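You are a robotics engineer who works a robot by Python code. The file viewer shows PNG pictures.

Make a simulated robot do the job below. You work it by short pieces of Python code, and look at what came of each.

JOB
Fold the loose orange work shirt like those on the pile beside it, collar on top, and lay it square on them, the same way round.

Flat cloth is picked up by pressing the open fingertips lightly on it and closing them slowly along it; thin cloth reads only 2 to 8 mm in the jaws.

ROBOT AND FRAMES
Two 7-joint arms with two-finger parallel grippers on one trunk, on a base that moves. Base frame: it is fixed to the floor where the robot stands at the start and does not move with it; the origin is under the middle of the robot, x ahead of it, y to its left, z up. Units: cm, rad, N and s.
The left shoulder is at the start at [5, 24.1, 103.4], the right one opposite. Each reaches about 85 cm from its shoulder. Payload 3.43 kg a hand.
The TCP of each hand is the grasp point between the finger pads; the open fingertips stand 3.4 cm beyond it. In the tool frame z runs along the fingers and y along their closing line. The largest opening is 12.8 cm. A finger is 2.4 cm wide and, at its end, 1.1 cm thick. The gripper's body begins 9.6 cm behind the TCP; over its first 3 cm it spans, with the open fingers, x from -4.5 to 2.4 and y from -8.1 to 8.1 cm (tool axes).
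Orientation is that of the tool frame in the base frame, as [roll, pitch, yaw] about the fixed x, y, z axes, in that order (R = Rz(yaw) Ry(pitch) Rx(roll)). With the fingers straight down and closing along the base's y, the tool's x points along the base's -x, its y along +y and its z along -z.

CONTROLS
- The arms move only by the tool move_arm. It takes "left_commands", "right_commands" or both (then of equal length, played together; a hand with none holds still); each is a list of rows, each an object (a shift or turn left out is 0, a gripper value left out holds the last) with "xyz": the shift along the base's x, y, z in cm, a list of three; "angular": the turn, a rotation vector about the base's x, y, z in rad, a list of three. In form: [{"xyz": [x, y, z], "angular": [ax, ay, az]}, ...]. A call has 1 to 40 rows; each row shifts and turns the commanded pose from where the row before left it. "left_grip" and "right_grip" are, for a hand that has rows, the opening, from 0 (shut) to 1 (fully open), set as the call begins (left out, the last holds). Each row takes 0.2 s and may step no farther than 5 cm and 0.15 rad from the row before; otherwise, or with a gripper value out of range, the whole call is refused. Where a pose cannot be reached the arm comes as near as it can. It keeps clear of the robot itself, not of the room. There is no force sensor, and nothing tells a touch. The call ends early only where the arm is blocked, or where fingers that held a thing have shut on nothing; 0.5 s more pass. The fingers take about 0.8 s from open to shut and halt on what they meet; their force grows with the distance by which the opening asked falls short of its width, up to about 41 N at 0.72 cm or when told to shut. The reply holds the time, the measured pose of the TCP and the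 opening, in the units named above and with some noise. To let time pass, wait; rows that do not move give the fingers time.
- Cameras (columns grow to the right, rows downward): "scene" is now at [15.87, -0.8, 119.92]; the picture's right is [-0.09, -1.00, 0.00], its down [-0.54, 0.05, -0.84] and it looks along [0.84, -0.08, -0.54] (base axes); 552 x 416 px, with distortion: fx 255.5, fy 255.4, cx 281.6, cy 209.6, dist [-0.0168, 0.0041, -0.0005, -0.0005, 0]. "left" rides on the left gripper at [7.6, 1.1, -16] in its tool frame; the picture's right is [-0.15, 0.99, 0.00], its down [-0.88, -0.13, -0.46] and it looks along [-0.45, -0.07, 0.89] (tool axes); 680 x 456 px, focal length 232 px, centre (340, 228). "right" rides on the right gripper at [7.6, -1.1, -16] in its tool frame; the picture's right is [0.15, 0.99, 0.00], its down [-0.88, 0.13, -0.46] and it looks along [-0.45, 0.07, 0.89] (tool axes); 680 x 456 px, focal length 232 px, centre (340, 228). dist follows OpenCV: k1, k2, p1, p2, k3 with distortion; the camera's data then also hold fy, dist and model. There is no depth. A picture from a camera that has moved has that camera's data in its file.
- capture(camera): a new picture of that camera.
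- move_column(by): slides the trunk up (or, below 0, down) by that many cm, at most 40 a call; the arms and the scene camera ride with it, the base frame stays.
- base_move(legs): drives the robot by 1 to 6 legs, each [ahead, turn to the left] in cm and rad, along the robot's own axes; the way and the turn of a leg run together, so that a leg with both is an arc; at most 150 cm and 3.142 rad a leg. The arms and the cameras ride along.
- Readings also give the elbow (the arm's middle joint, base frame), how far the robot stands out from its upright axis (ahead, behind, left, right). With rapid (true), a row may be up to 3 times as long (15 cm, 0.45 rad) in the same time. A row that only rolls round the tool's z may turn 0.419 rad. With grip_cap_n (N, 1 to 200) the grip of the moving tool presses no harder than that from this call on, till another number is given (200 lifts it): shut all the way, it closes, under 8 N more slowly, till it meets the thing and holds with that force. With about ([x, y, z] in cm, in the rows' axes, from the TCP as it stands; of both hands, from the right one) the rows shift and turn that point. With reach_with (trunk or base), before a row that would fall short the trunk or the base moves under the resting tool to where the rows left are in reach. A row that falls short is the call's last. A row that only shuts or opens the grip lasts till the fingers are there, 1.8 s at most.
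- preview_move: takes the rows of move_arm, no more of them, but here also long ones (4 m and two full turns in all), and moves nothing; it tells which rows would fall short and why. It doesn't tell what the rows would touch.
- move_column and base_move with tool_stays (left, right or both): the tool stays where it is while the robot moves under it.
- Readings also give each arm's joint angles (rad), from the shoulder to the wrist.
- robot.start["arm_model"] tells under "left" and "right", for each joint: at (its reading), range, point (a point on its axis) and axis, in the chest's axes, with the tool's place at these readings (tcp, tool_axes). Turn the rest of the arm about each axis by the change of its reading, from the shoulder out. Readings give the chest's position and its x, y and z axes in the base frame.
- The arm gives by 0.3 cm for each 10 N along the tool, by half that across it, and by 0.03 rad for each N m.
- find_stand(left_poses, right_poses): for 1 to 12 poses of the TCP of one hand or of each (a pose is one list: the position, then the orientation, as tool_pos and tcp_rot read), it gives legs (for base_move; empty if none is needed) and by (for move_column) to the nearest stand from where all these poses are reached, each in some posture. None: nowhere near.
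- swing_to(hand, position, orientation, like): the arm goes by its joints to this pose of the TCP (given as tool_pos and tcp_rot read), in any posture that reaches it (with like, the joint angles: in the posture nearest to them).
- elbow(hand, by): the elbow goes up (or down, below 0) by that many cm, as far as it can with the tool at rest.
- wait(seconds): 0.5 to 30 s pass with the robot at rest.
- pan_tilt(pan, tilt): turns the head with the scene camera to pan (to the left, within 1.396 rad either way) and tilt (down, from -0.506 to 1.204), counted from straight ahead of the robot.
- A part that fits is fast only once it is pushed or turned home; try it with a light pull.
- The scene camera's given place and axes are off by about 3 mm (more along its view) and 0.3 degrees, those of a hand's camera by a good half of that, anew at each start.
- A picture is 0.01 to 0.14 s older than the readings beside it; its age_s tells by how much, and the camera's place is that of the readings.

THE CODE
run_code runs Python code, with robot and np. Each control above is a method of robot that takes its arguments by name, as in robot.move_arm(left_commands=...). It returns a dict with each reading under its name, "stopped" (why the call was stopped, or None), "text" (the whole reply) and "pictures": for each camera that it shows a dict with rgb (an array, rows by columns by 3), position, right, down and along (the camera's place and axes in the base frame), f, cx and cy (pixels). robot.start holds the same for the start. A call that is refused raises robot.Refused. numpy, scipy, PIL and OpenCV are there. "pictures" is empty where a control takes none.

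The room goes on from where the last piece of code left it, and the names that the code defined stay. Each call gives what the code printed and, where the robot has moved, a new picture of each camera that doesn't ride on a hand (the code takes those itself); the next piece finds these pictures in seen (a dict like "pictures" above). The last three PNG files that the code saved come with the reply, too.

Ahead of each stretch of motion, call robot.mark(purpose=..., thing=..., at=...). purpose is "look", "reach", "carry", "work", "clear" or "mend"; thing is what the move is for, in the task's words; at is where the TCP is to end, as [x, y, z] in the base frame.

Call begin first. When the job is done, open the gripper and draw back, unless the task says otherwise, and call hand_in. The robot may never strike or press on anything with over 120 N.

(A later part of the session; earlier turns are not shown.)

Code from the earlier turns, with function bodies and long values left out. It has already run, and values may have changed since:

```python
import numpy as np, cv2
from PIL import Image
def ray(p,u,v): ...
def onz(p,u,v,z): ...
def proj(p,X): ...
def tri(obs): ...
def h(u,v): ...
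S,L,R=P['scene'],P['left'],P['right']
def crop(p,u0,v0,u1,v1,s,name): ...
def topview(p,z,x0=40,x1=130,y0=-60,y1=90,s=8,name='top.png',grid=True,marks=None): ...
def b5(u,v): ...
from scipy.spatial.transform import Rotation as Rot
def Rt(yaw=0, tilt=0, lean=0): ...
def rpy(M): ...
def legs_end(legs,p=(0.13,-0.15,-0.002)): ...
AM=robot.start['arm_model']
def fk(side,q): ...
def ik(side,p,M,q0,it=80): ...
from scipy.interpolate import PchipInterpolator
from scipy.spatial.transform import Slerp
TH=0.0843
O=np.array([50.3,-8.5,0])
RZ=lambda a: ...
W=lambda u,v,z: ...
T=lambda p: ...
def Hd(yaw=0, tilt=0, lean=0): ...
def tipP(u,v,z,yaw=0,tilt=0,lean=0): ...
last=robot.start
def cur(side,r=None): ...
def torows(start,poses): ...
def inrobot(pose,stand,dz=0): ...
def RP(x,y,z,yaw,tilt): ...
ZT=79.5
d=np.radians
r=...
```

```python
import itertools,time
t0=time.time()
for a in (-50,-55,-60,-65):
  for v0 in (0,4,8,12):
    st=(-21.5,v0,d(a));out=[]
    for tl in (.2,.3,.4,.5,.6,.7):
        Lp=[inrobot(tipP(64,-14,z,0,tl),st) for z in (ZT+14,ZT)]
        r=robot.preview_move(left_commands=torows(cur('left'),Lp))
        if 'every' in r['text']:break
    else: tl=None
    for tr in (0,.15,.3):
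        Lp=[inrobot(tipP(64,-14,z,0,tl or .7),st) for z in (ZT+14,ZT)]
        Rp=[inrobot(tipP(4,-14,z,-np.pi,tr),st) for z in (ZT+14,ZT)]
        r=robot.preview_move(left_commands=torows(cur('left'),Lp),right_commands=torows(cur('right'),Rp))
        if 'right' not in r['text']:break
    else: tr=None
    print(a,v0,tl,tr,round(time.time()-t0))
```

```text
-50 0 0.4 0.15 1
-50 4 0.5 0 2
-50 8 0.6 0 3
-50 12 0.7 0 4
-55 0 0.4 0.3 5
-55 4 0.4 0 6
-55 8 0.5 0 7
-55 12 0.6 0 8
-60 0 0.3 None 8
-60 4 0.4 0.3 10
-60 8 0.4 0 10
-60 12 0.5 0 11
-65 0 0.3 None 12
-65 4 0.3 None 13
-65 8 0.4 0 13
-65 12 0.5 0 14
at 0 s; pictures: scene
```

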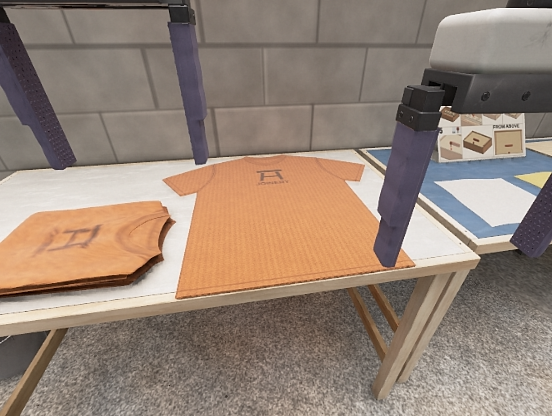

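```python
st=(-21.5,6,d(-57))
def chain(dz,xend,tend,xfar=79,ztop=138,tmid=1.0):
    Lp=[inrobot(tipP(64,-14,z,0,.45),st) for z in (ZT+14,ZT,ZT+8)]
    Rp=[inrobot(tipP(4,-14,z,-np.pi,0),st) for z in (ZT+14,ZT,ZT+8)]
    def TP(x,y,z,yaw,t):
        p,M=RP(x,y,z-dz,yaw,t);return p-3.4*M[:,2],M
    for x,z,t in [(55,ztop,tmid),(xfar,ztop-4,1.25),((xfar+xend)/2,107,.8),(xend,ZT+2,tend)]:
        Lp.append(TP(x,30,z,np.pi/2,t));Rp.append(TP(x,-30,z,-np.pi/2,t))
    return robot.preview_move(left_commands=torows(cur('left'),Lp),right_commands=torows(cur('right'),Rp))['text']
for dz in (0,10,19):
    for xe,te in ((26.5,0),(26.5,.3),(26.5,.55),(32,.3),(32,.55)):
        print(dz,xe,te,chain(dz,xe,te,xfar=xe+53))
```

```text
0 26.5 0 left hand would fall short: row 5 (row 5: the arm is stretched; short by 4.0 cm and 0.035 rad; another posture of the arm reaches the last pose; with reach_with the robot looks for a place from which the rows are in reach)
right hand would fall short: row 5 (row 5: the arm is stretched; short by 4.2 cm and 0.035 rad; another posture of the arm reaches the last pose; with reach_with the robot looks for a place from which the rows are in reach)
0 26.5 0.3 left hand would fall short: row 5, 7 (row 5: the arm is stretched; short by 4.0 cm and 0.035 rad; the last pose is in reach with the trunk moved by -15.0 cm; with reach_with the robot looks for a place from which the rows are in reach)
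right hand would fall short: row 5, 7 (row 5: the arm is stretched; short by 4.2 cm and 0.035 rad; the last pose is in reach with the trunk moved by -15.0 cm; with reach_with the robot looks for a place from which the rows are in reach)
0 26.5 0.55 left hand would fall short: row 5, 7 (row 5: the arm is stretched; short by 4.0 cm and 0.035 rad; the last pose is in reach with the trunk moved by -20.0 cm; with reach_with the robot looks for a place from which the rows are in reach)
right hand would fall short: row 5, 7 (row 5: the arm is stretched; short by 4.2 cm and 0.035 rad; the last pose is in reach with the trunk moved by -20.0 cm; with reach_with the robot looks for a place from which the rows are in reach)
0 32 0.3 left hand would fall short: row 5, 6, 7 (row 5: the arm is stretched; short by 12.8 cm and 0.105 rad; the last pose is in reach with the trunk moved by -10.0 cm; with reach_with the robot looks for a place from which the rows are in reach)
right hand would fall short: row 5, 6, 7 (row 5: the arm is stretched; short by 12.9 cm and 0.105 rad; the last pose is in reach with the trunk moved by -10.0 cm; with reach_with the robot looks for a place from which the rows are in reach)
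0 32 0.55 left hand would fall short: row 5, 6, 7 (row 5: the arm is stretched; short by 12.8 cm and 0.105 rad; the last pose is in reach with the trunk moved by -20.0 cm; with reach_with the robot looks for a place from which the rows are in reach)
right hand would fall short: row 5, 6, 7 (row 5: the arm is stretched; short by 12.9 cm and 0.105 rad; the last pose is in reach with the trunk moved by -20.0 cm; with reach_with the robot looks for a place from which the rows are in reach)
10 26.5 0 every row is in reach
10 26.5 0.3 left hand would fall short: row 7 (row 7: joint 4 at its end (1 is at the shoulder); short by 19.2 cm and 0.262 rad; the last pose is in reach with the trunk moved by 15.0 cm; with reach_with the robot looks for a place from which the rows are in reach)
right hand would fall short: row 7 (row 7: joint 4 at its end (1 is at the shoulder); short by 18.9 cm and 0.262 rad; the last pose is in reach with the trunk moved by 15.0 cm; with reach_with the robot looks for a place from which the rows are in reach)
10 26.5 0.55 left hand would fall short: row 7 (row 7: joint 4 at its end (1 is at the shoulder); short by 23.7 cm and 0.157 rad; the last pose is in reach with the trunk moved by 15.0 cm; with reach_with the robot looks for a place from which the rows are in reach)
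right hand would fall short: row 7 (row 7: joint 4 at its end (1 is at the shoulder); short by 23.6 cm and 0.157 rad; the last pose is in reach with the trunk moved by 15.0 cm; with reach_with the robot looks for a place from which the rows are in reach)
10 32 0.3 left hand would fall short: row 5, 7 (row 5: the arm is stretched; short by 1.1 cm and 0.017 rad; the last pose is in reach with the trunk moved by 5.0 cm; with reach_with the robot looks for a place from which the rows are in reach)
right hand would fall short: row 5, 7 (row 5: the arm is stretched; short by 1.3 cm and 0.017 rad; the last pose is in reach with the trunk moved by 5.0 cm; with reach_with the robot looks for a place from which the rows are in reach)
10 32 0.55 left hand would fall short: row 5, 7 (row 5: the arm is stretched; short by 1.1 cm and 0.017 rad; the last pose is in reach with the trunk moved by 10.0 cm; with reach_with the robot looks for a place from which the rows are in reach)
right hand would fall short: row 5, 7 (row 5: the arm is stretched; short by 1.3 cm and 0.017 rad; the last pose is in reach with the trunk moved by 10.0 cm; with reach_with the robot looks for a place from which the rows are in reach)
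19 26.5 0 every row is in reach
19 26.5 0.3 left hand would fall short: row 7 (row 7: joint 4 at its end (1 is at the shoulder); short by 19.3 cm and 0.262 rad; the last pose is in reach with the trunk moved by 5.0 cm; with reach_with the robot looks for a place from which the rows are in reach)
right hand would fall short: row 7 (row 7: joint 4 at its end (1 is at the shoulder); short by 18.8 cm and 0.262 rad; the last pose is in reach with the trunk moved by 5.0 cm; with reach_with the robot looks for a place from which the rows are in reach)
19 26.5 0.55 left hand would fall short: row 7 (row 7: joint 4 at its end (1 is at the shoulder); short by 24.3 cm and 0.175 rad; the last pose is in reach with the trunk moved by 5.0 cm; with reach_with the robot looks for a place from which the rows are in reach)
right hand would fall short: row 7 (row 7: joint 4 at its end (1 is at the shoulder); short by 24.2 cm and 0.175 rad; the last pose is in reach with the trunk moved by 5.0 cm; with reach_with the robot looks for a place from which the rows are in reach)
19 32 0.3 every row is in reach
19 32 0.55 left hand would fall short: row 7 (row 7: joint 4 at its end (1 is at the shoulder); short by 7.9 cm and 0.052 rad; another posture of the arm reaches the last pose; with reach_with the robot looks for a place from which the rows are in reach)
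right hand would fall short: row 7 (row 7: joint 4 at its end (1 is at the shoulder); short by 7.9 cm and 0.052 rad; another posture of the arm reaches the last pose; with reach_with the robot looks for a place from which the rows are in reach)
at 0 s; pictures: scene
```

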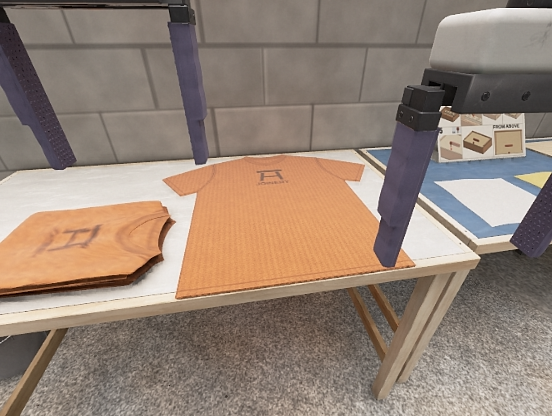

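```python
legs=[[19.8,0],[9.75,-0.909]]
print(legs_end(legs),W(-21.5,6,0))
robot.mark(purpose='reach',thing='loose orange work shirt',at=W(64,-14,ZT+3).round(1).tolist())
last=robot.base_move(legs=legs);print(last['text'])
robot.mark(purpose='look',thing='loose orange work shirt',at=list(last['left_tool_pos']))
last=robot.pan_tilt(pan=0.8,tilt=0.8);print(last['text'])
```

```text
[28.383 -4.341 -0.911] [28.3711484  -4.33161092  0.        ]
t: 4.0
left_tool_pos: [64.41, -29.69, 113.03]
left_tcp_rot: [-3.141, 0.0, 2.243]
left_finger_gap: 12.79
left_joint angles: [2.644, 0.286, -2.171, 1.272, -0.574, 1.759, -2.386]
left_elbow: [65.8, -0.6, 129.41]
right_tool_pos: [34.03, -40.97, 107.18]
right_tcp_rot: [-3.142, 0.0, 2.244]
right_finger_gap: 12.79
right_joint angles: [2.656, 0.745, -1.941, 1.888, -0.723, 1.738, -2.075]
right_elbow: [4.9, -44.6, 124.3]
trunk travel left (down, up): [-20.5, 19.6]
robot x, y, heading: [28.68, -4.04, -0.896]
stands out: [47.0, 28.0, 39.0, 51.0]
chest position: [28.59, -4.1, 103.35]
chest axes: [[0.6233, -0.782, 0.0002], [0.782, 0.6233, -0.0002], [0.0, 0.0003, 1.0]]
head pan, tilt: [-0.091, 0.576]
t: 5.5
left_tool_pos: [64.42, -29.74, 113.03]
left_tcp_rot: [-3.141, 0.0, 2.243]
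left_finger_gap: 12.79
left_joint angles: [2.644, 0.286, -2.171, 1.272, -0.574, 1.759, -2.388]
left_elbow: [65.8, -0.6, 129.41]
right_tool_pos: [34.02, -41.01, 107.17]
right_tcp_rot: [-3.141, 0.0, 2.243]
right_finger_gap: 12.79
right_joint angles: [2.656, 0.745, -1.941, 1.888, -0.723, 1.738, -2.075]
right_elbow: [4.9, -44.6, 124.3]
trunk travel left (down, up): [-20.5, 19.6]
robot x, y, heading: [28.69, -4.05, -0.898]
stands out: [47.0, 28.0, 39.0, 51.0]
chest position: [28.6, -4.13, 103.35]
chest axes: [[0.6231, -0.7821, 0.0], [0.7821, 0.6231, 0.0], [0.0, 0.0, 1.0]]
head pan, tilt: [0.798, 0.799]
at 6 s; pictures: scene
```

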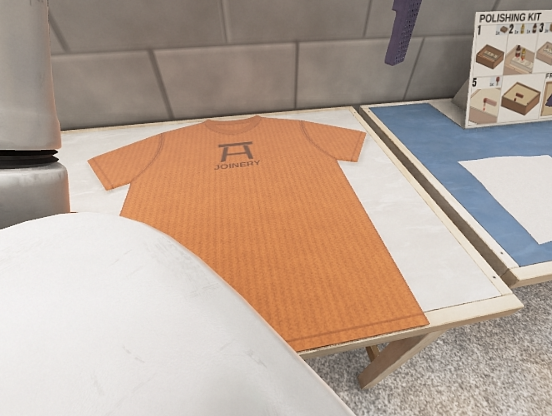

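```python
def cap(c):
    return robot.capture(camera=c)['pictures'][c]
def tv(p,z,u0=-5,u1=80,v0=-50,v1=80,s=9,name='a.png',step=10,marks=None):
    us=u1-(np.arange(int((u1-u0)*s))+.5)/s; vs=v1-(np.arange(int((v1-v0)*s))+.5)/s
    U,V=np.meshgrid(us,vs,indexing='ij')
    Pw=O+np.stack([U.ravel(),V.ravel(),np.full(U.size,z)],1)@RZ(TH).T
    q=proj(p,Pw)
    mx=q[:,0].reshape(U.shape).astype(np.float32);my=q[:,1].reshape(U.shape).astype(np.float32)
    mx[q[:,2].reshape(U.shape)<=0]=-1
    im=cv2.remap(np.ascontiguousarray(p['rgb']),mx,my,cv2.INTER_CUBIC)
    if step:
        ov=im.copy()
        ul=np.arange(np.ceil(u0/step)*step,u1+.1,step);vl=np.arange(np.ceil(v0/step)*step,v1+.1,step)
        for x in ul: r=int((u1-x)*s);cv2.line(ov,(0,r),(im.shape[1],r),(0,90,255),1)
        for y in vl: c=int((v1-y)*s);cv2.line(ov,(c,0),(c,im.shape[0]),(0,90,255),1)
        im=cv2.addWeighted(im,.7,ov,.3,0)
        for x in ul: cv2.putText(im,'%g'%x,(2,int((u1-x)*s)-2),0,.45,(255,0,0),1)
        for y in vl: cv2.putText(im,'%g'%y,(int((v1-y)*s)+2,12),0,.45,(255,0,0),1)
    if marks is not None:
        for m in marks: cv2.circle(im,(int((v1-m[1])*s),int((u1-m[0])*s)),3,(0,255,0),-1)
    if name: Image.fromarray(im).save(name)
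    return im
def big(p,name,s=2):
    im=Image.fromarray(p['rgb']);im.resize((im.width*s,im.height*s),Image.LANCZOS).save(name)
S1,L1,R1=cap('scene'),cap('left'),cap('right')
a=tv(S,79.6,v0=-45,v1=42,s=8,name=None);b=tv(S1,79.6,v0=-45,v1=42,s=8,name=None)
Image.fromarray(np.hstack([a,b])).save('a.png');big(L1,'b.png');big(R1,'c.png')
```

```text
at 6 s; pictures: a.png, b.png, c.png
```

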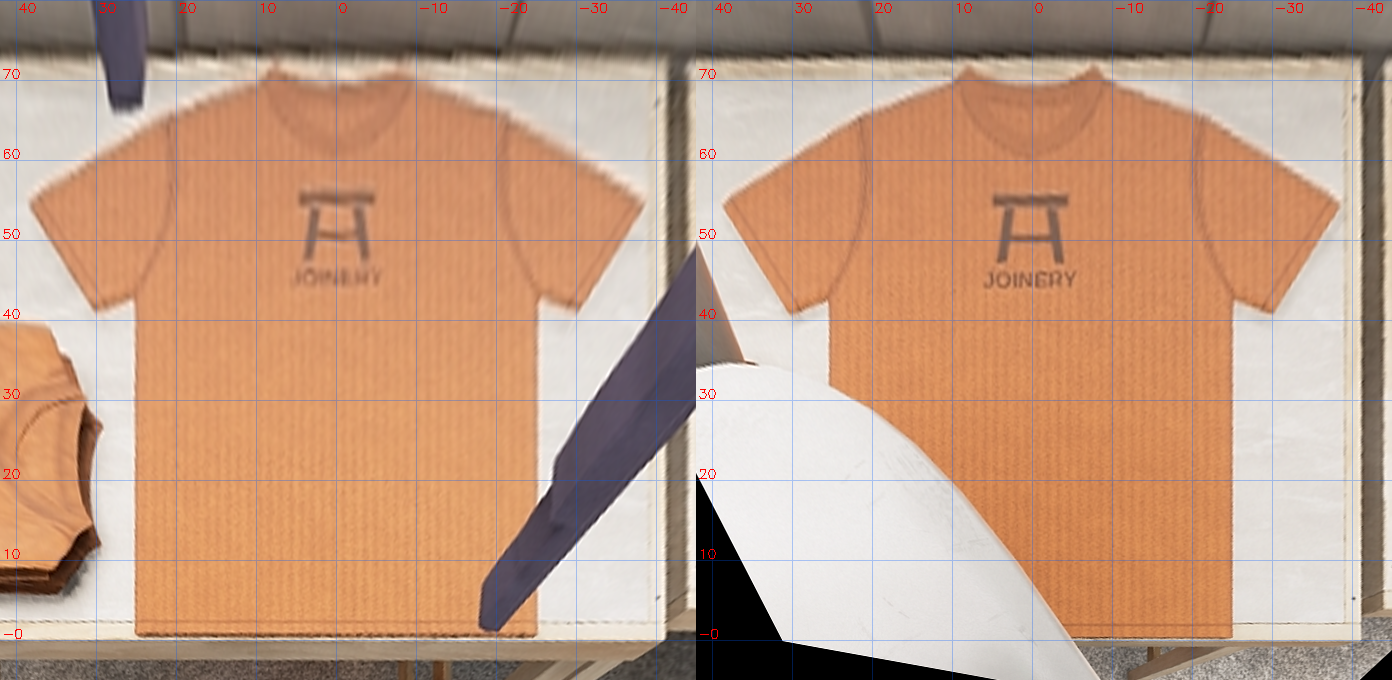

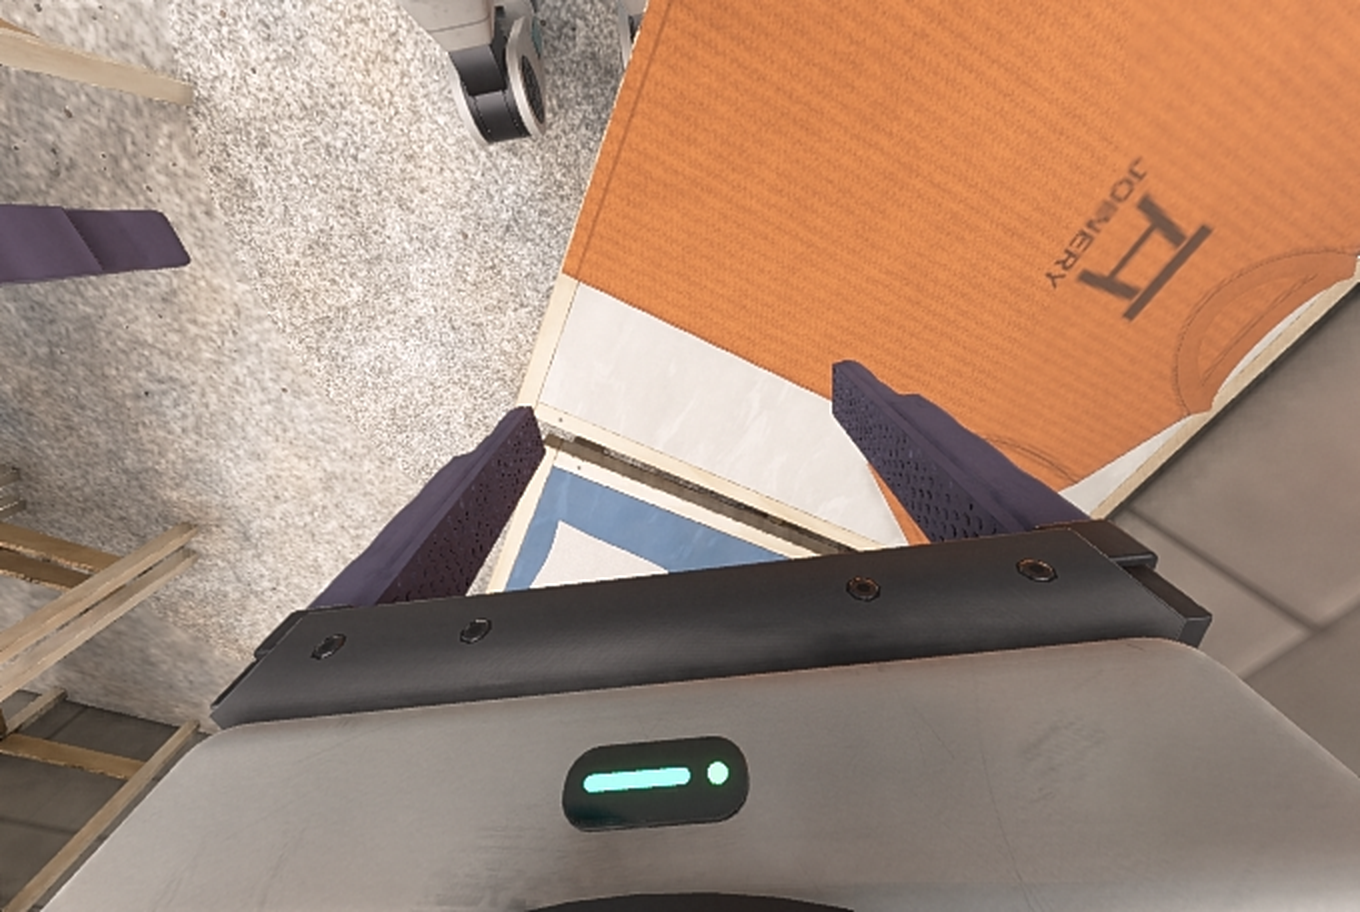

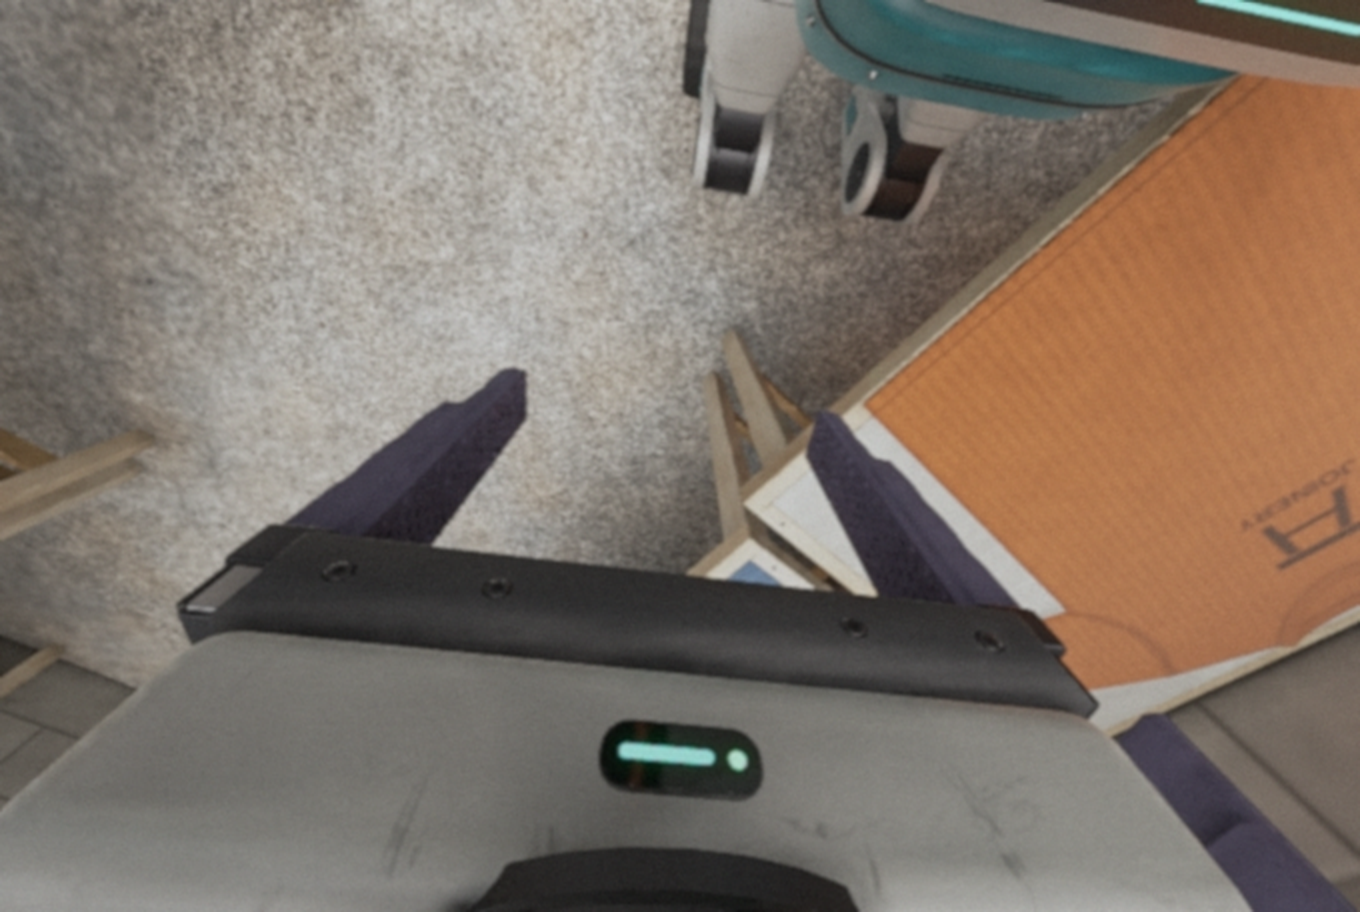

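```python
print('screw',tri([(L1,*h(560,420)),(R1,*h(783,523)),(S1,494,277),(L,*h(230,510)),(S,*h(921,466))]))
print('hemR',tri([(L1,*h(561,272)),(R1,*h(864,406)),(S1,429,324),(L,*h(314,452)),(R,*h(517,489))]))
print('logo',tri([(L1,*h(1127,318)),(R1,*h(1278,567))]))
def sample(start,wps,ts):
    # smooth path through the waypoints, at parameter values ts (0..len(wps))
    ps=np.array([start[0]]+[w[0] for w in wps]);Ms=Rot.from_matrix([start[1]]+[w[1] for w in wps]);k=np.arange(len(ps))
    if len(ps)>2:
        from scipy.interpolate import CubicSpline
        f=PchipInterpolator(k,ps,axis=0)
    else: f=lambda t:ps[0]+np.outer(t,ps[1]-ps[0])
    return f(ts),Slerp(k,Ms)(ts)
CMD={}
def plan(Lw=None,Rw=None,vmax=4.0,wmax=.13,ease=2,starts=None,nmin=1):
    H={s:w for s,w in (('left',Lw),('right',Rw)) if w}
    K=len(next(iter(H.values())));ts=np.linspace(0,K,400*K+1);cost=np.zeros(len(ts)-1)
    st={s:(starts or {}).get(s) or CMD.get(s) or cur(s) for s in H}
    for s,w in H.items():
        p,M=sample(st[s],w,ts)
        cost=np.maximum(cost,np.maximum(np.linalg.norm(np.diff(p,axis=0),axis=1)/vmax,(M[1:]*M[:-1].inv()).magnitude()/wmax))
    c=np.r_[0,np.cumsum(cost+1e-9)]
    n=max(nmin,1)
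    while True:
        i=np.arange(n);wgt=np.minimum(1,np.minimum(i+1,n-i)/(ease+1.))
        if wgt.sum()>=c[-1]:break
        n+=1
    tt=np.interp(np.cumsum(wgt)/wgt.sum()*c[-1],c,ts);tt[-1]=K
    out={}
    for s,w in H.items():
        p,M=sample(st[s],w,tt);out[s+'_commands']=torows(st[s],list(zip(p,M.as_matrix())))
    return out,n,H
def tips(s):
    p,M=cur(s);return T(p+3.4*M[:,2])
def show():
    print('t',last['t'],'stopped',last['stopped'],'| L tip',tips('left').round(2),'gap',last['left_finger_gap'],'| R tip',tips('right').round(2),'gap',last['right_finger_gap'])
def go(Lw=None,Rw=None,lg=None,rg=None,cap_n=None,dry=False,**kw):
    global last
    rows,n,H=plan(Lw,Rw,**kw)
    assert n<=40,n
    pv=robot.preview_move(**rows)['text']
    if dry or 'every row' not in pv:
        print(n,'rows; PREVIEW:',pv);return False
    a=dict(rows)
    if lg is not None:a['left_grip']=lg/12.8
    if rg is not None:a['right_grip']=rg/12.8
    if cap_n is not None:a['grip_cap_n']=cap_n
    last=robot.move_arm(**a)
    for s,w in H.items():CMD[s]=w[-1]
    if last['stopped']:CMD.clear();print(last['text'])
    show();return True
Lh=tipP(64,-14,ZT+8,0,.48);Rh=tipP(4.5,-14,ZT+8,np.pi,0.05)
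Lm=tipP(42,-19,ZT+22,-.45,.27);Rm=tipP(-7,-26,ZT+18,-2.05,0.02)
robot.mark(purpose='reach',thing='loose orange work shirt',at=Lh[0].round(1).tolist())
ok=go([Lm,Lh],[Rm,Rh],lg=5.5,rg=5.5)
if ok:
    print(last['text']);L2,R2=cap('left'),cap('right');big(L2,'b.png');big(R2,'c.png')
```

```text
screw (array([ 58.58, -47.28,  81.19]), [0.36, 0.84, 0.59, 0.63, 1.54])
hemR (array([ 52.71, -33.34,  80.02]), [0.34, 0.38, 0.27, 0.16, 0.36])
logo (array([106.01,  -7.81,  78.81]), [0.3, 0.3])
t 9.8 stopped None | L tip [ 63.99 -13.95  87.48] gap 5.52 | R tip [  4.53 -13.98  87.48] gap 5.5
t: 9.8
left_tool_pos: [113.68, -17.16, 90.5]
left_tcp_rot: [3.138, 0.478, -3.058]
left_finger_gap: 5.52
left_joint angles: [1.932, 0.752, -2.142, 0.712, -1.539, 1.267, -2.217]
left_elbow: [80.3, 1.7, 110.7]
right_tool_pos: [55.83, -22.06, 90.88]
right_tcp_rot: [3.14, -0.047, 0.089]
right_finger_gap: 5.5
right_joint angles: [2.58, -0.204, -2.077, 1.696, -0.482, 0.991, 0.304]
right_elbow: [29.6, -31.2, 128.2]
left joints allow a turn about the tool's z of: [0.698, -5.236]
right joints allow a turn about the tool's z of: [0.873, -3.84]
trunk travel left (down, up): [-20.5, 19.6]
robot x, y, heading: [28.69, -4.05, -0.898]
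stands out: [68.0, 28.0, 63.0, 30.0]
chest position: [28.59, -4.13, 103.34]
chest axes: [[0.6231, -0.7821, 0.0], [0.7821, 0.6231, 0.0001], [-0.0001, 0.0, 1.0]]
head pan, tilt: [0.798, 0.799]
at 10 s; pictures: scene, b.png, c.png
```

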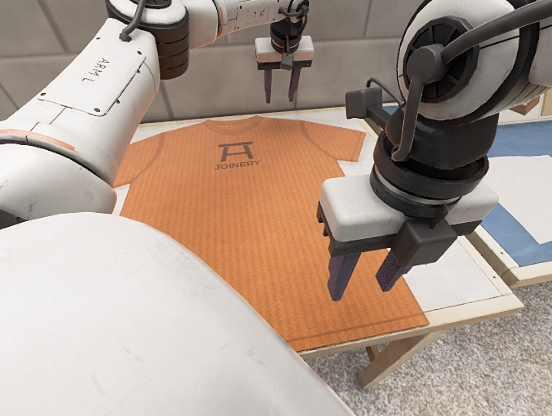

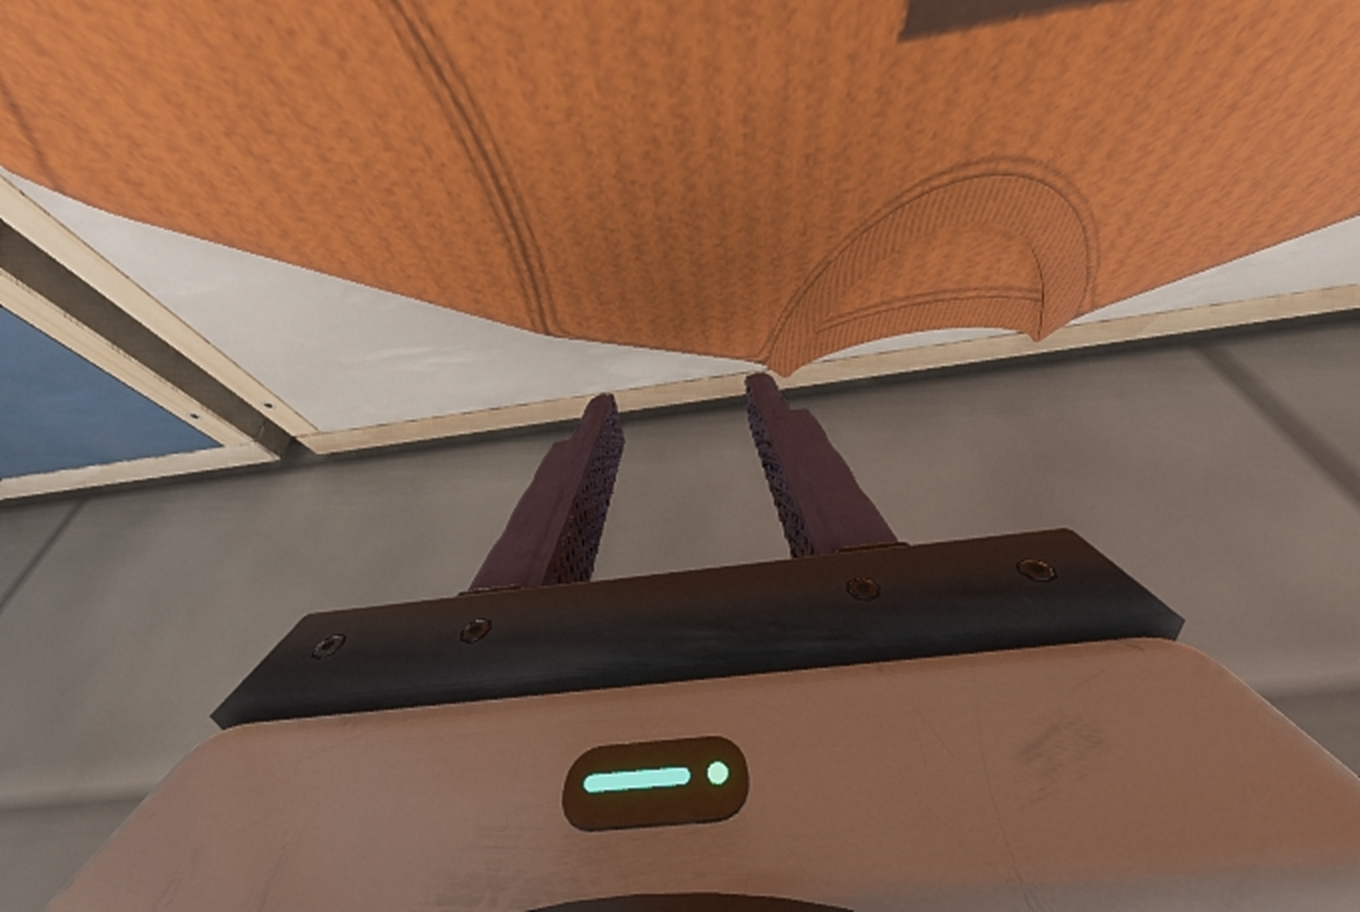

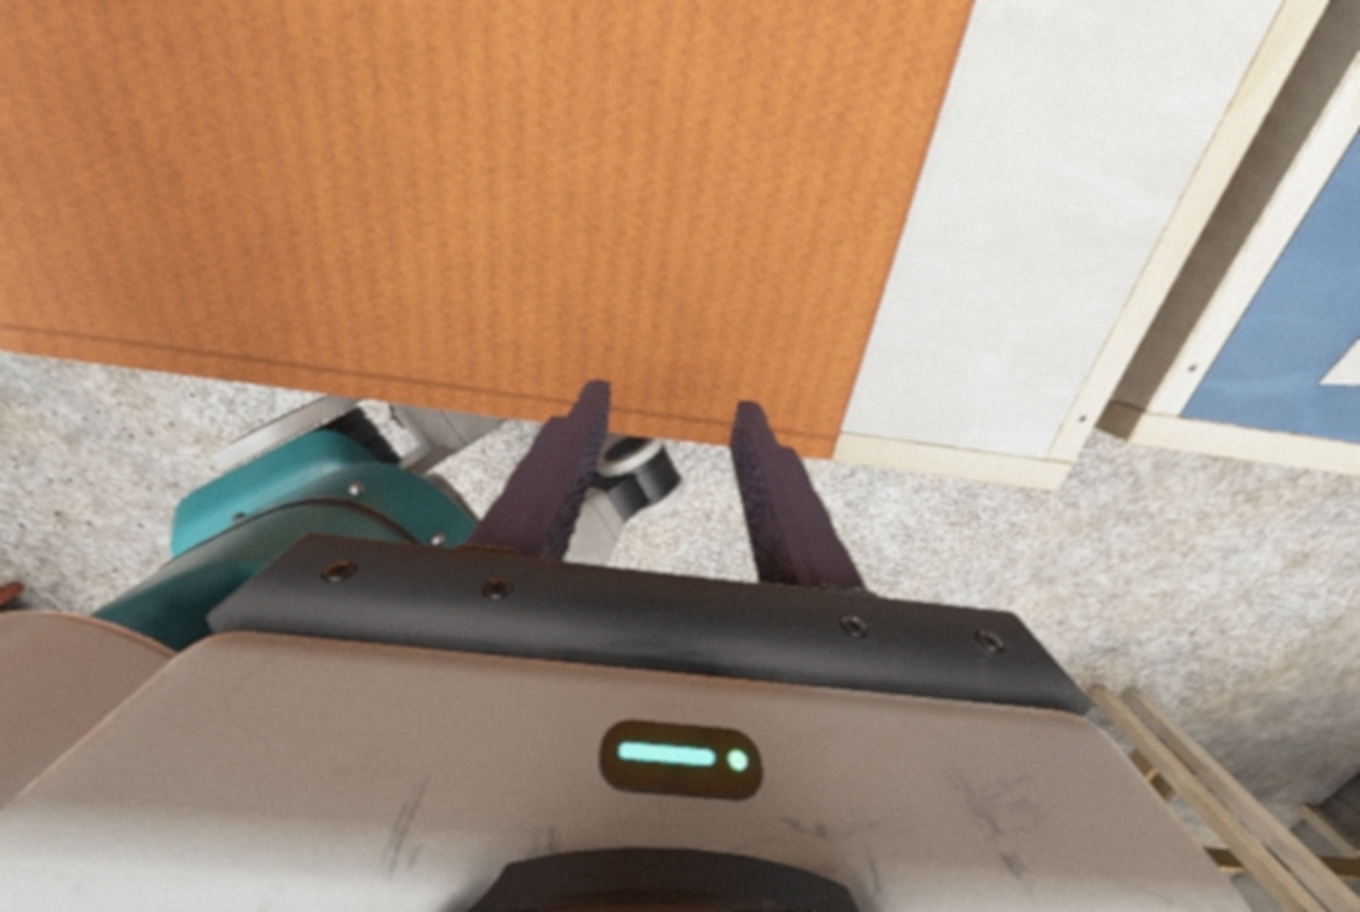

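```python
S2=seen['scene']
def blob(p,u,v,r=3):
    g=p['rgb'].astype(float).mean(2);u=int(round(u));v=int(round(v))
    w=g[v-r:v+r+1,u-r:u+r+1];j,i=np.unravel_index(w.argmin(),w.shape);u+=i-r;v+=j-r
    w=g[v-2:v+3,u-2:u+3];w=np.clip(np.median(w)-w,0,None)**2
    return u+(w.sum(0)@np.arange(-2,3))/w.sum(),v+(w.sum(1)@np.arange(-2,3))/w.sum()
ob=[(R2,*blob(R2,*h(1082,418))),(L1,*blob(L1,*h(560,420),r=2)),(R1,*blob(R1,*h(783,523),r=2)),(S1,*blob(S1,494,277,r=2))]
print([np.round(o[1:],1) for o in ob],tri(ob),tri(ob[:2]),tri([ob[0],ob[2]]),tri([ob[0],ob[3]]))
print('hemR',tri([(R2,*h(832,458)),(L1,*h(561,272)),(R1,*h(864,406)),(S1,429,324),(L,*h(314,452)),(R,*h(517,489))]),tri([(R2,*h(832,458)),(R1,*h(864,406))]))
print('logo',tri([(L2,*h(897,41)),(L1,*h(1127,319))]))
print('neck',tri([(L2,*h(787,377)),(L1,*h(1210,412))]))
# photo-consistency over height
def ncc(pa,pb,box,zs):
    out=[]
    for z in zs:
        a=tv(pa,z,*box,s=8,name=None,step=0).astype(float).mean(2);b=tv(pb,z,*box,s=8,name=None,step=0).astype(float).mean(2)
        a=cv2.GaussianBlur(a,(0,0),1.5)-cv2.GaussianBlur(a,(0,0),8);b=cv2.GaussianBlur(b,(0,0),1.5)-cv2.GaussianBlur(b,(0,0),8)
        out.append((a*b).sum()/np.sqrt((a*a).sum()*(b*b).sum()))
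    i=int(np.argmax(out));return round(zs[i],2),round(out[i],2)
zs=np.arange(78,82,.05)
print(ncc(L2,L1,(54,72,-20,10),zs),ncc(L2,S1,(54,72,-36,10),zs),ncc(R2,L1,(1,20,-40,-20),zs),ncc(R2,S1,(1,20,-40,-20),zs),ncc(R2,R1,(1,20,-30,-5),zs))
tv(L2,79.8,45,76,-42,15,s=20,name='a.png',step=5);tv(R2,79.8,-4,20,-46,10,s=20,name='b.png',step=5)
```

```text
[array([540.8, 208.9]), array([279.9, 209.5]), array([390.9, 261.6]), array([493.8, 276.8])] (array([ 58.86, -48.1 ,  79.48]), [0.17, 0.25, 0.3, 0.12]) (array([ 58.83, -47.79,  79.56]), [0.02, 0.02]) (array([ 58.92, -48.25,  79.36]), [0.22, 0.22]) (array([ 58.83, -48.02,  79.52]), [0.14, 0.14])
hemR (array([ 52.71, -33.29,  80.  ]), [0.25, 0.29, 0.43, 0.22, 0.15, 0.4]) (array([ 52.79, -33.4 ,  79.85]), [0.33, 0.33])
logo (array([104.72,  -8.15,  80.13]), [0.14, 0.14])
neck (array([118.46, -10.74,  82.78]), [0.11, 0.11])
(np.float64(81.95), np.float64(0.62)) (np.float64(80.2), np.float64(0.77)) (np.float64(79.6), np.float64(0.93)) (np.float64(81.0), np.float64(0.81)) (np.float64(78.2), np.float64(0.51))
at 10 s; pictures: a.png, b.png
```

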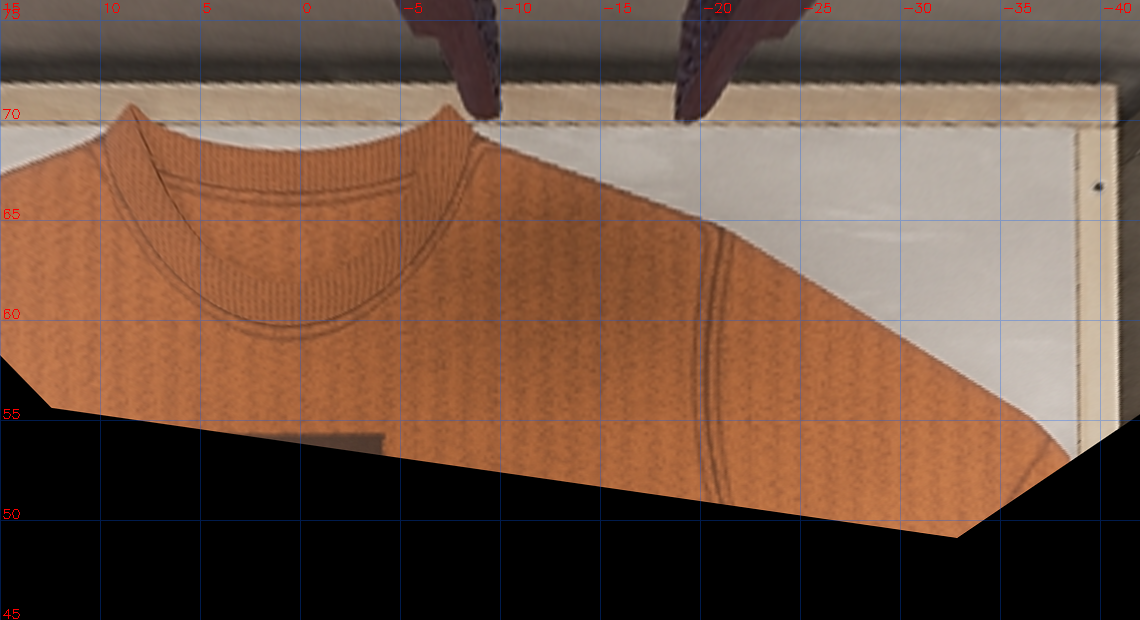

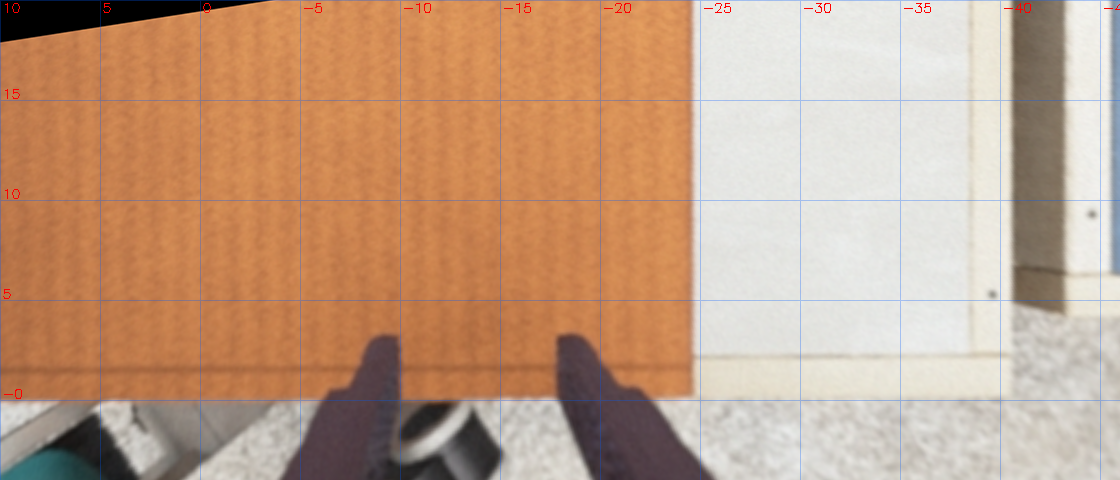

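```python
VF=-13.6
Lg=tipP(64.3,VF,79.5+.5,0,.47);Rg=tipP(3.5,VF,79.5,np.pi,0.03)
robot.mark(purpose='reach',thing='loose orange work shirt',at=Lg[0].round(1).tolist())
ok=go([Lg],[Rg],vmax=1.8)
if ok:
    print(last['left_tcp_rot'],last['right_tcp_rot'],rpy(Lg[1]),rpy(Rg[1]));L3,R3=cap('left'),cap('right');big(L3,'b.png');big(R3,'c.png')
```

```text
t 12.3 stopped None | L tip [ 64.31 -13.62  80.66] gap 5.52 | R tip [  3.65 -13.65  80.23] gap 5.5
[3.142, 0.478, -3.056] [-3.142, -0.037, 0.08] [-3.141592653589793, 0.4700000000000002, -3.0572926535897933] [3.141592653589793, -0.030000000000000027, 0.08429999999999982]
at 12 s; pictures: scene, b.png, c.png
```

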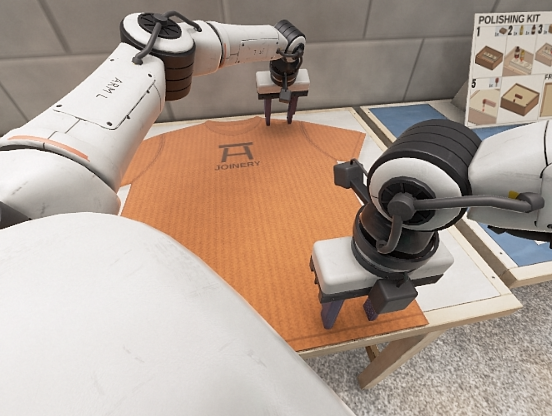

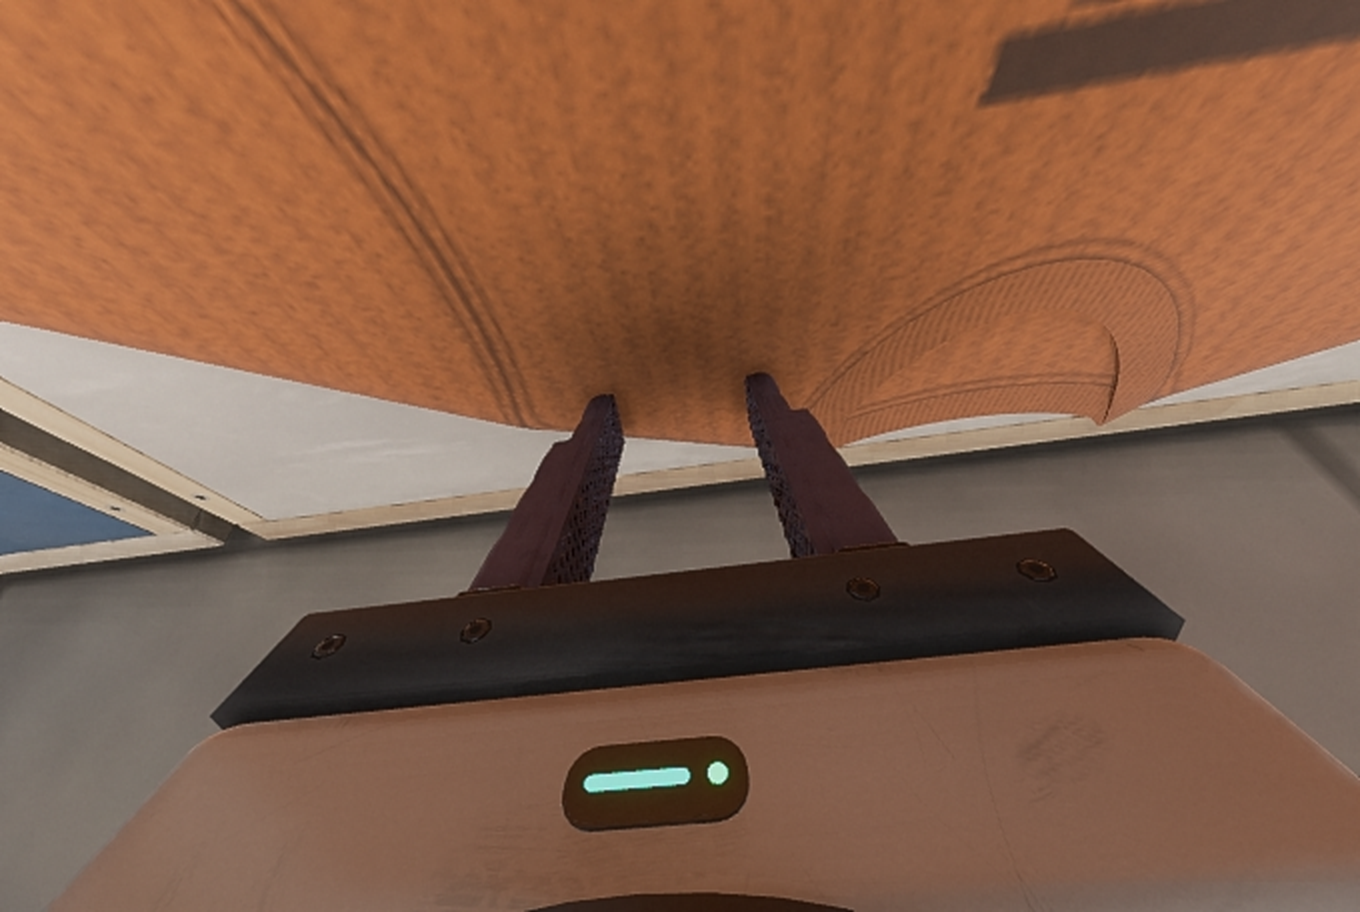

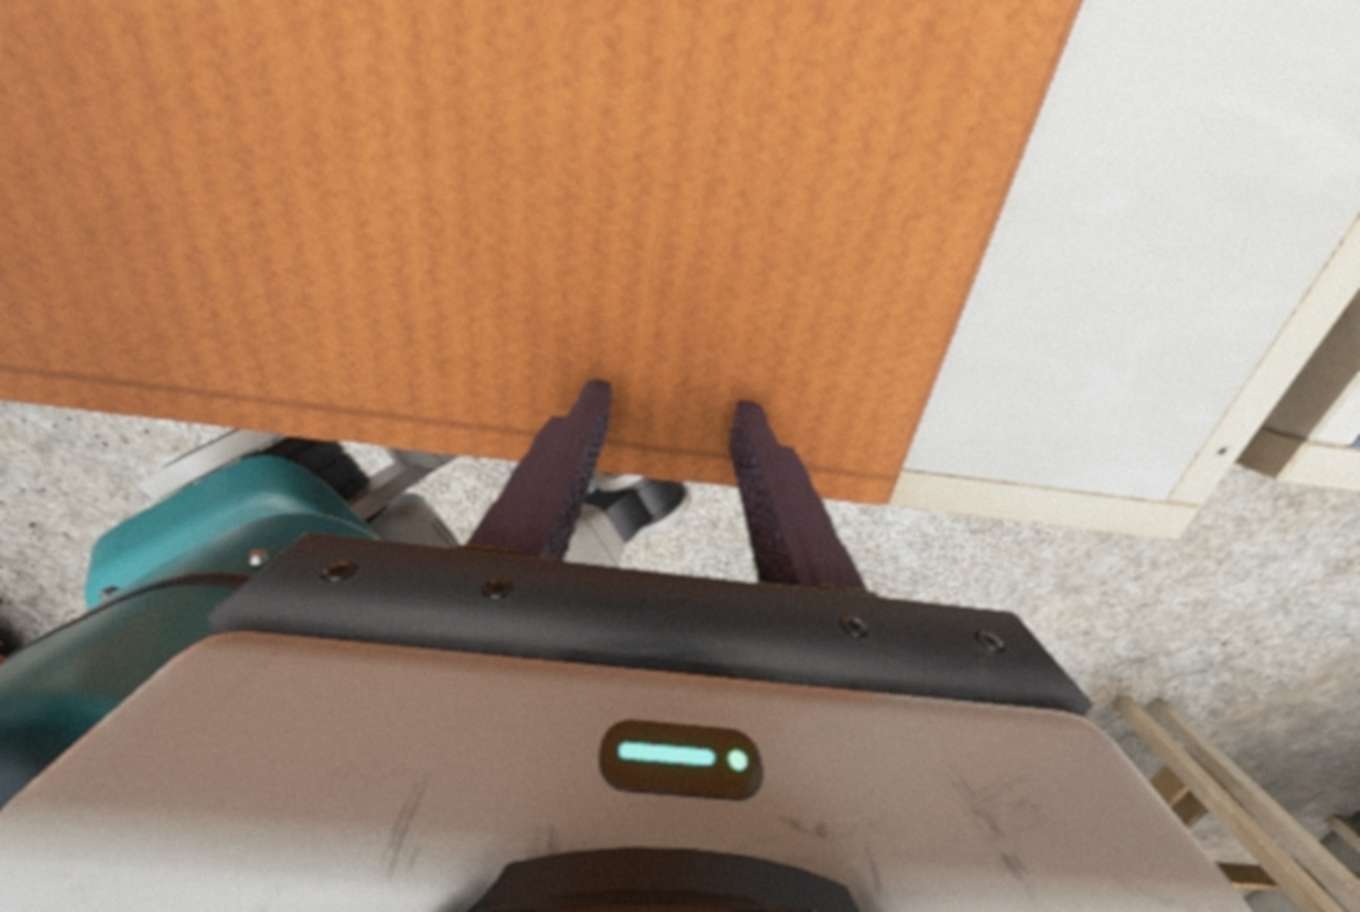

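```python
Lg=tipP(64.3,VF,80.35,0,.47);Rg=tipP(3.5,VF,79.9,np.pi,0.03)
robot.mark(purpose='reach',thing='loose orange work shirt',at=Lg[0].round(1).tolist())
ok=go([Lg],[Rg],lg=0,rg=0,cap_n=7)
print(last['text'])
L4,R4=cap('left'),cap('right');big(L4,'b.png');big(R4,'c.png');crop(cap('scene'),270,270,450,380,7,'a.png')
```

```text
t 14.7 stopped None | L tip [ 64.28 -13.55  80.68] gap 3.05 | R tip [  3.55 -13.54  80.25] gap 2.52
t: 14.7
left_tool_pos: [113.95, -16.71, 83.71]
left_tcp_rot: [-3.138, 0.473, -3.053]
left_finger_gap: 3.05
left_joint angles: [1.813, 0.789, -2.136, 0.754, -1.557, 1.147, -2.155]
left_elbow: [80.9, 2.2, 107.9]
right_tool_pos: [54.86, -21.71, 83.65]
right_tcp_rot: [-3.14, -0.035, 0.086]
right_finger_gap: 2.52
right_joint angles: [2.149, -0.122, -1.902, 1.782, -1.056, 1.084, 0.703]
right_elbow: [33.4, -39.8, 119.6]
left joints allow a turn about the tool's z of: [0.698, -5.061]
right joints allow a turn about the tool's z of: [1.396, -3.84]
trunk travel left (down, up): [-20.5, 19.6]
robot x, y, heading: [28.69, -4.05, -0.898]
stands out: [67.0, 28.0, 62.0, 30.0]
chest position: [28.52, -4.1, 103.43]
chest axes: [[0.6232, -0.7821, 0.0009], [0.7821, 0.6232, 0.0006], [-0.001, 0.0004, 1.0]]
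head pan, tilt: [0.798, 0.799]
at 17 s; pictures: scene, b.png, c.png, a.png
```

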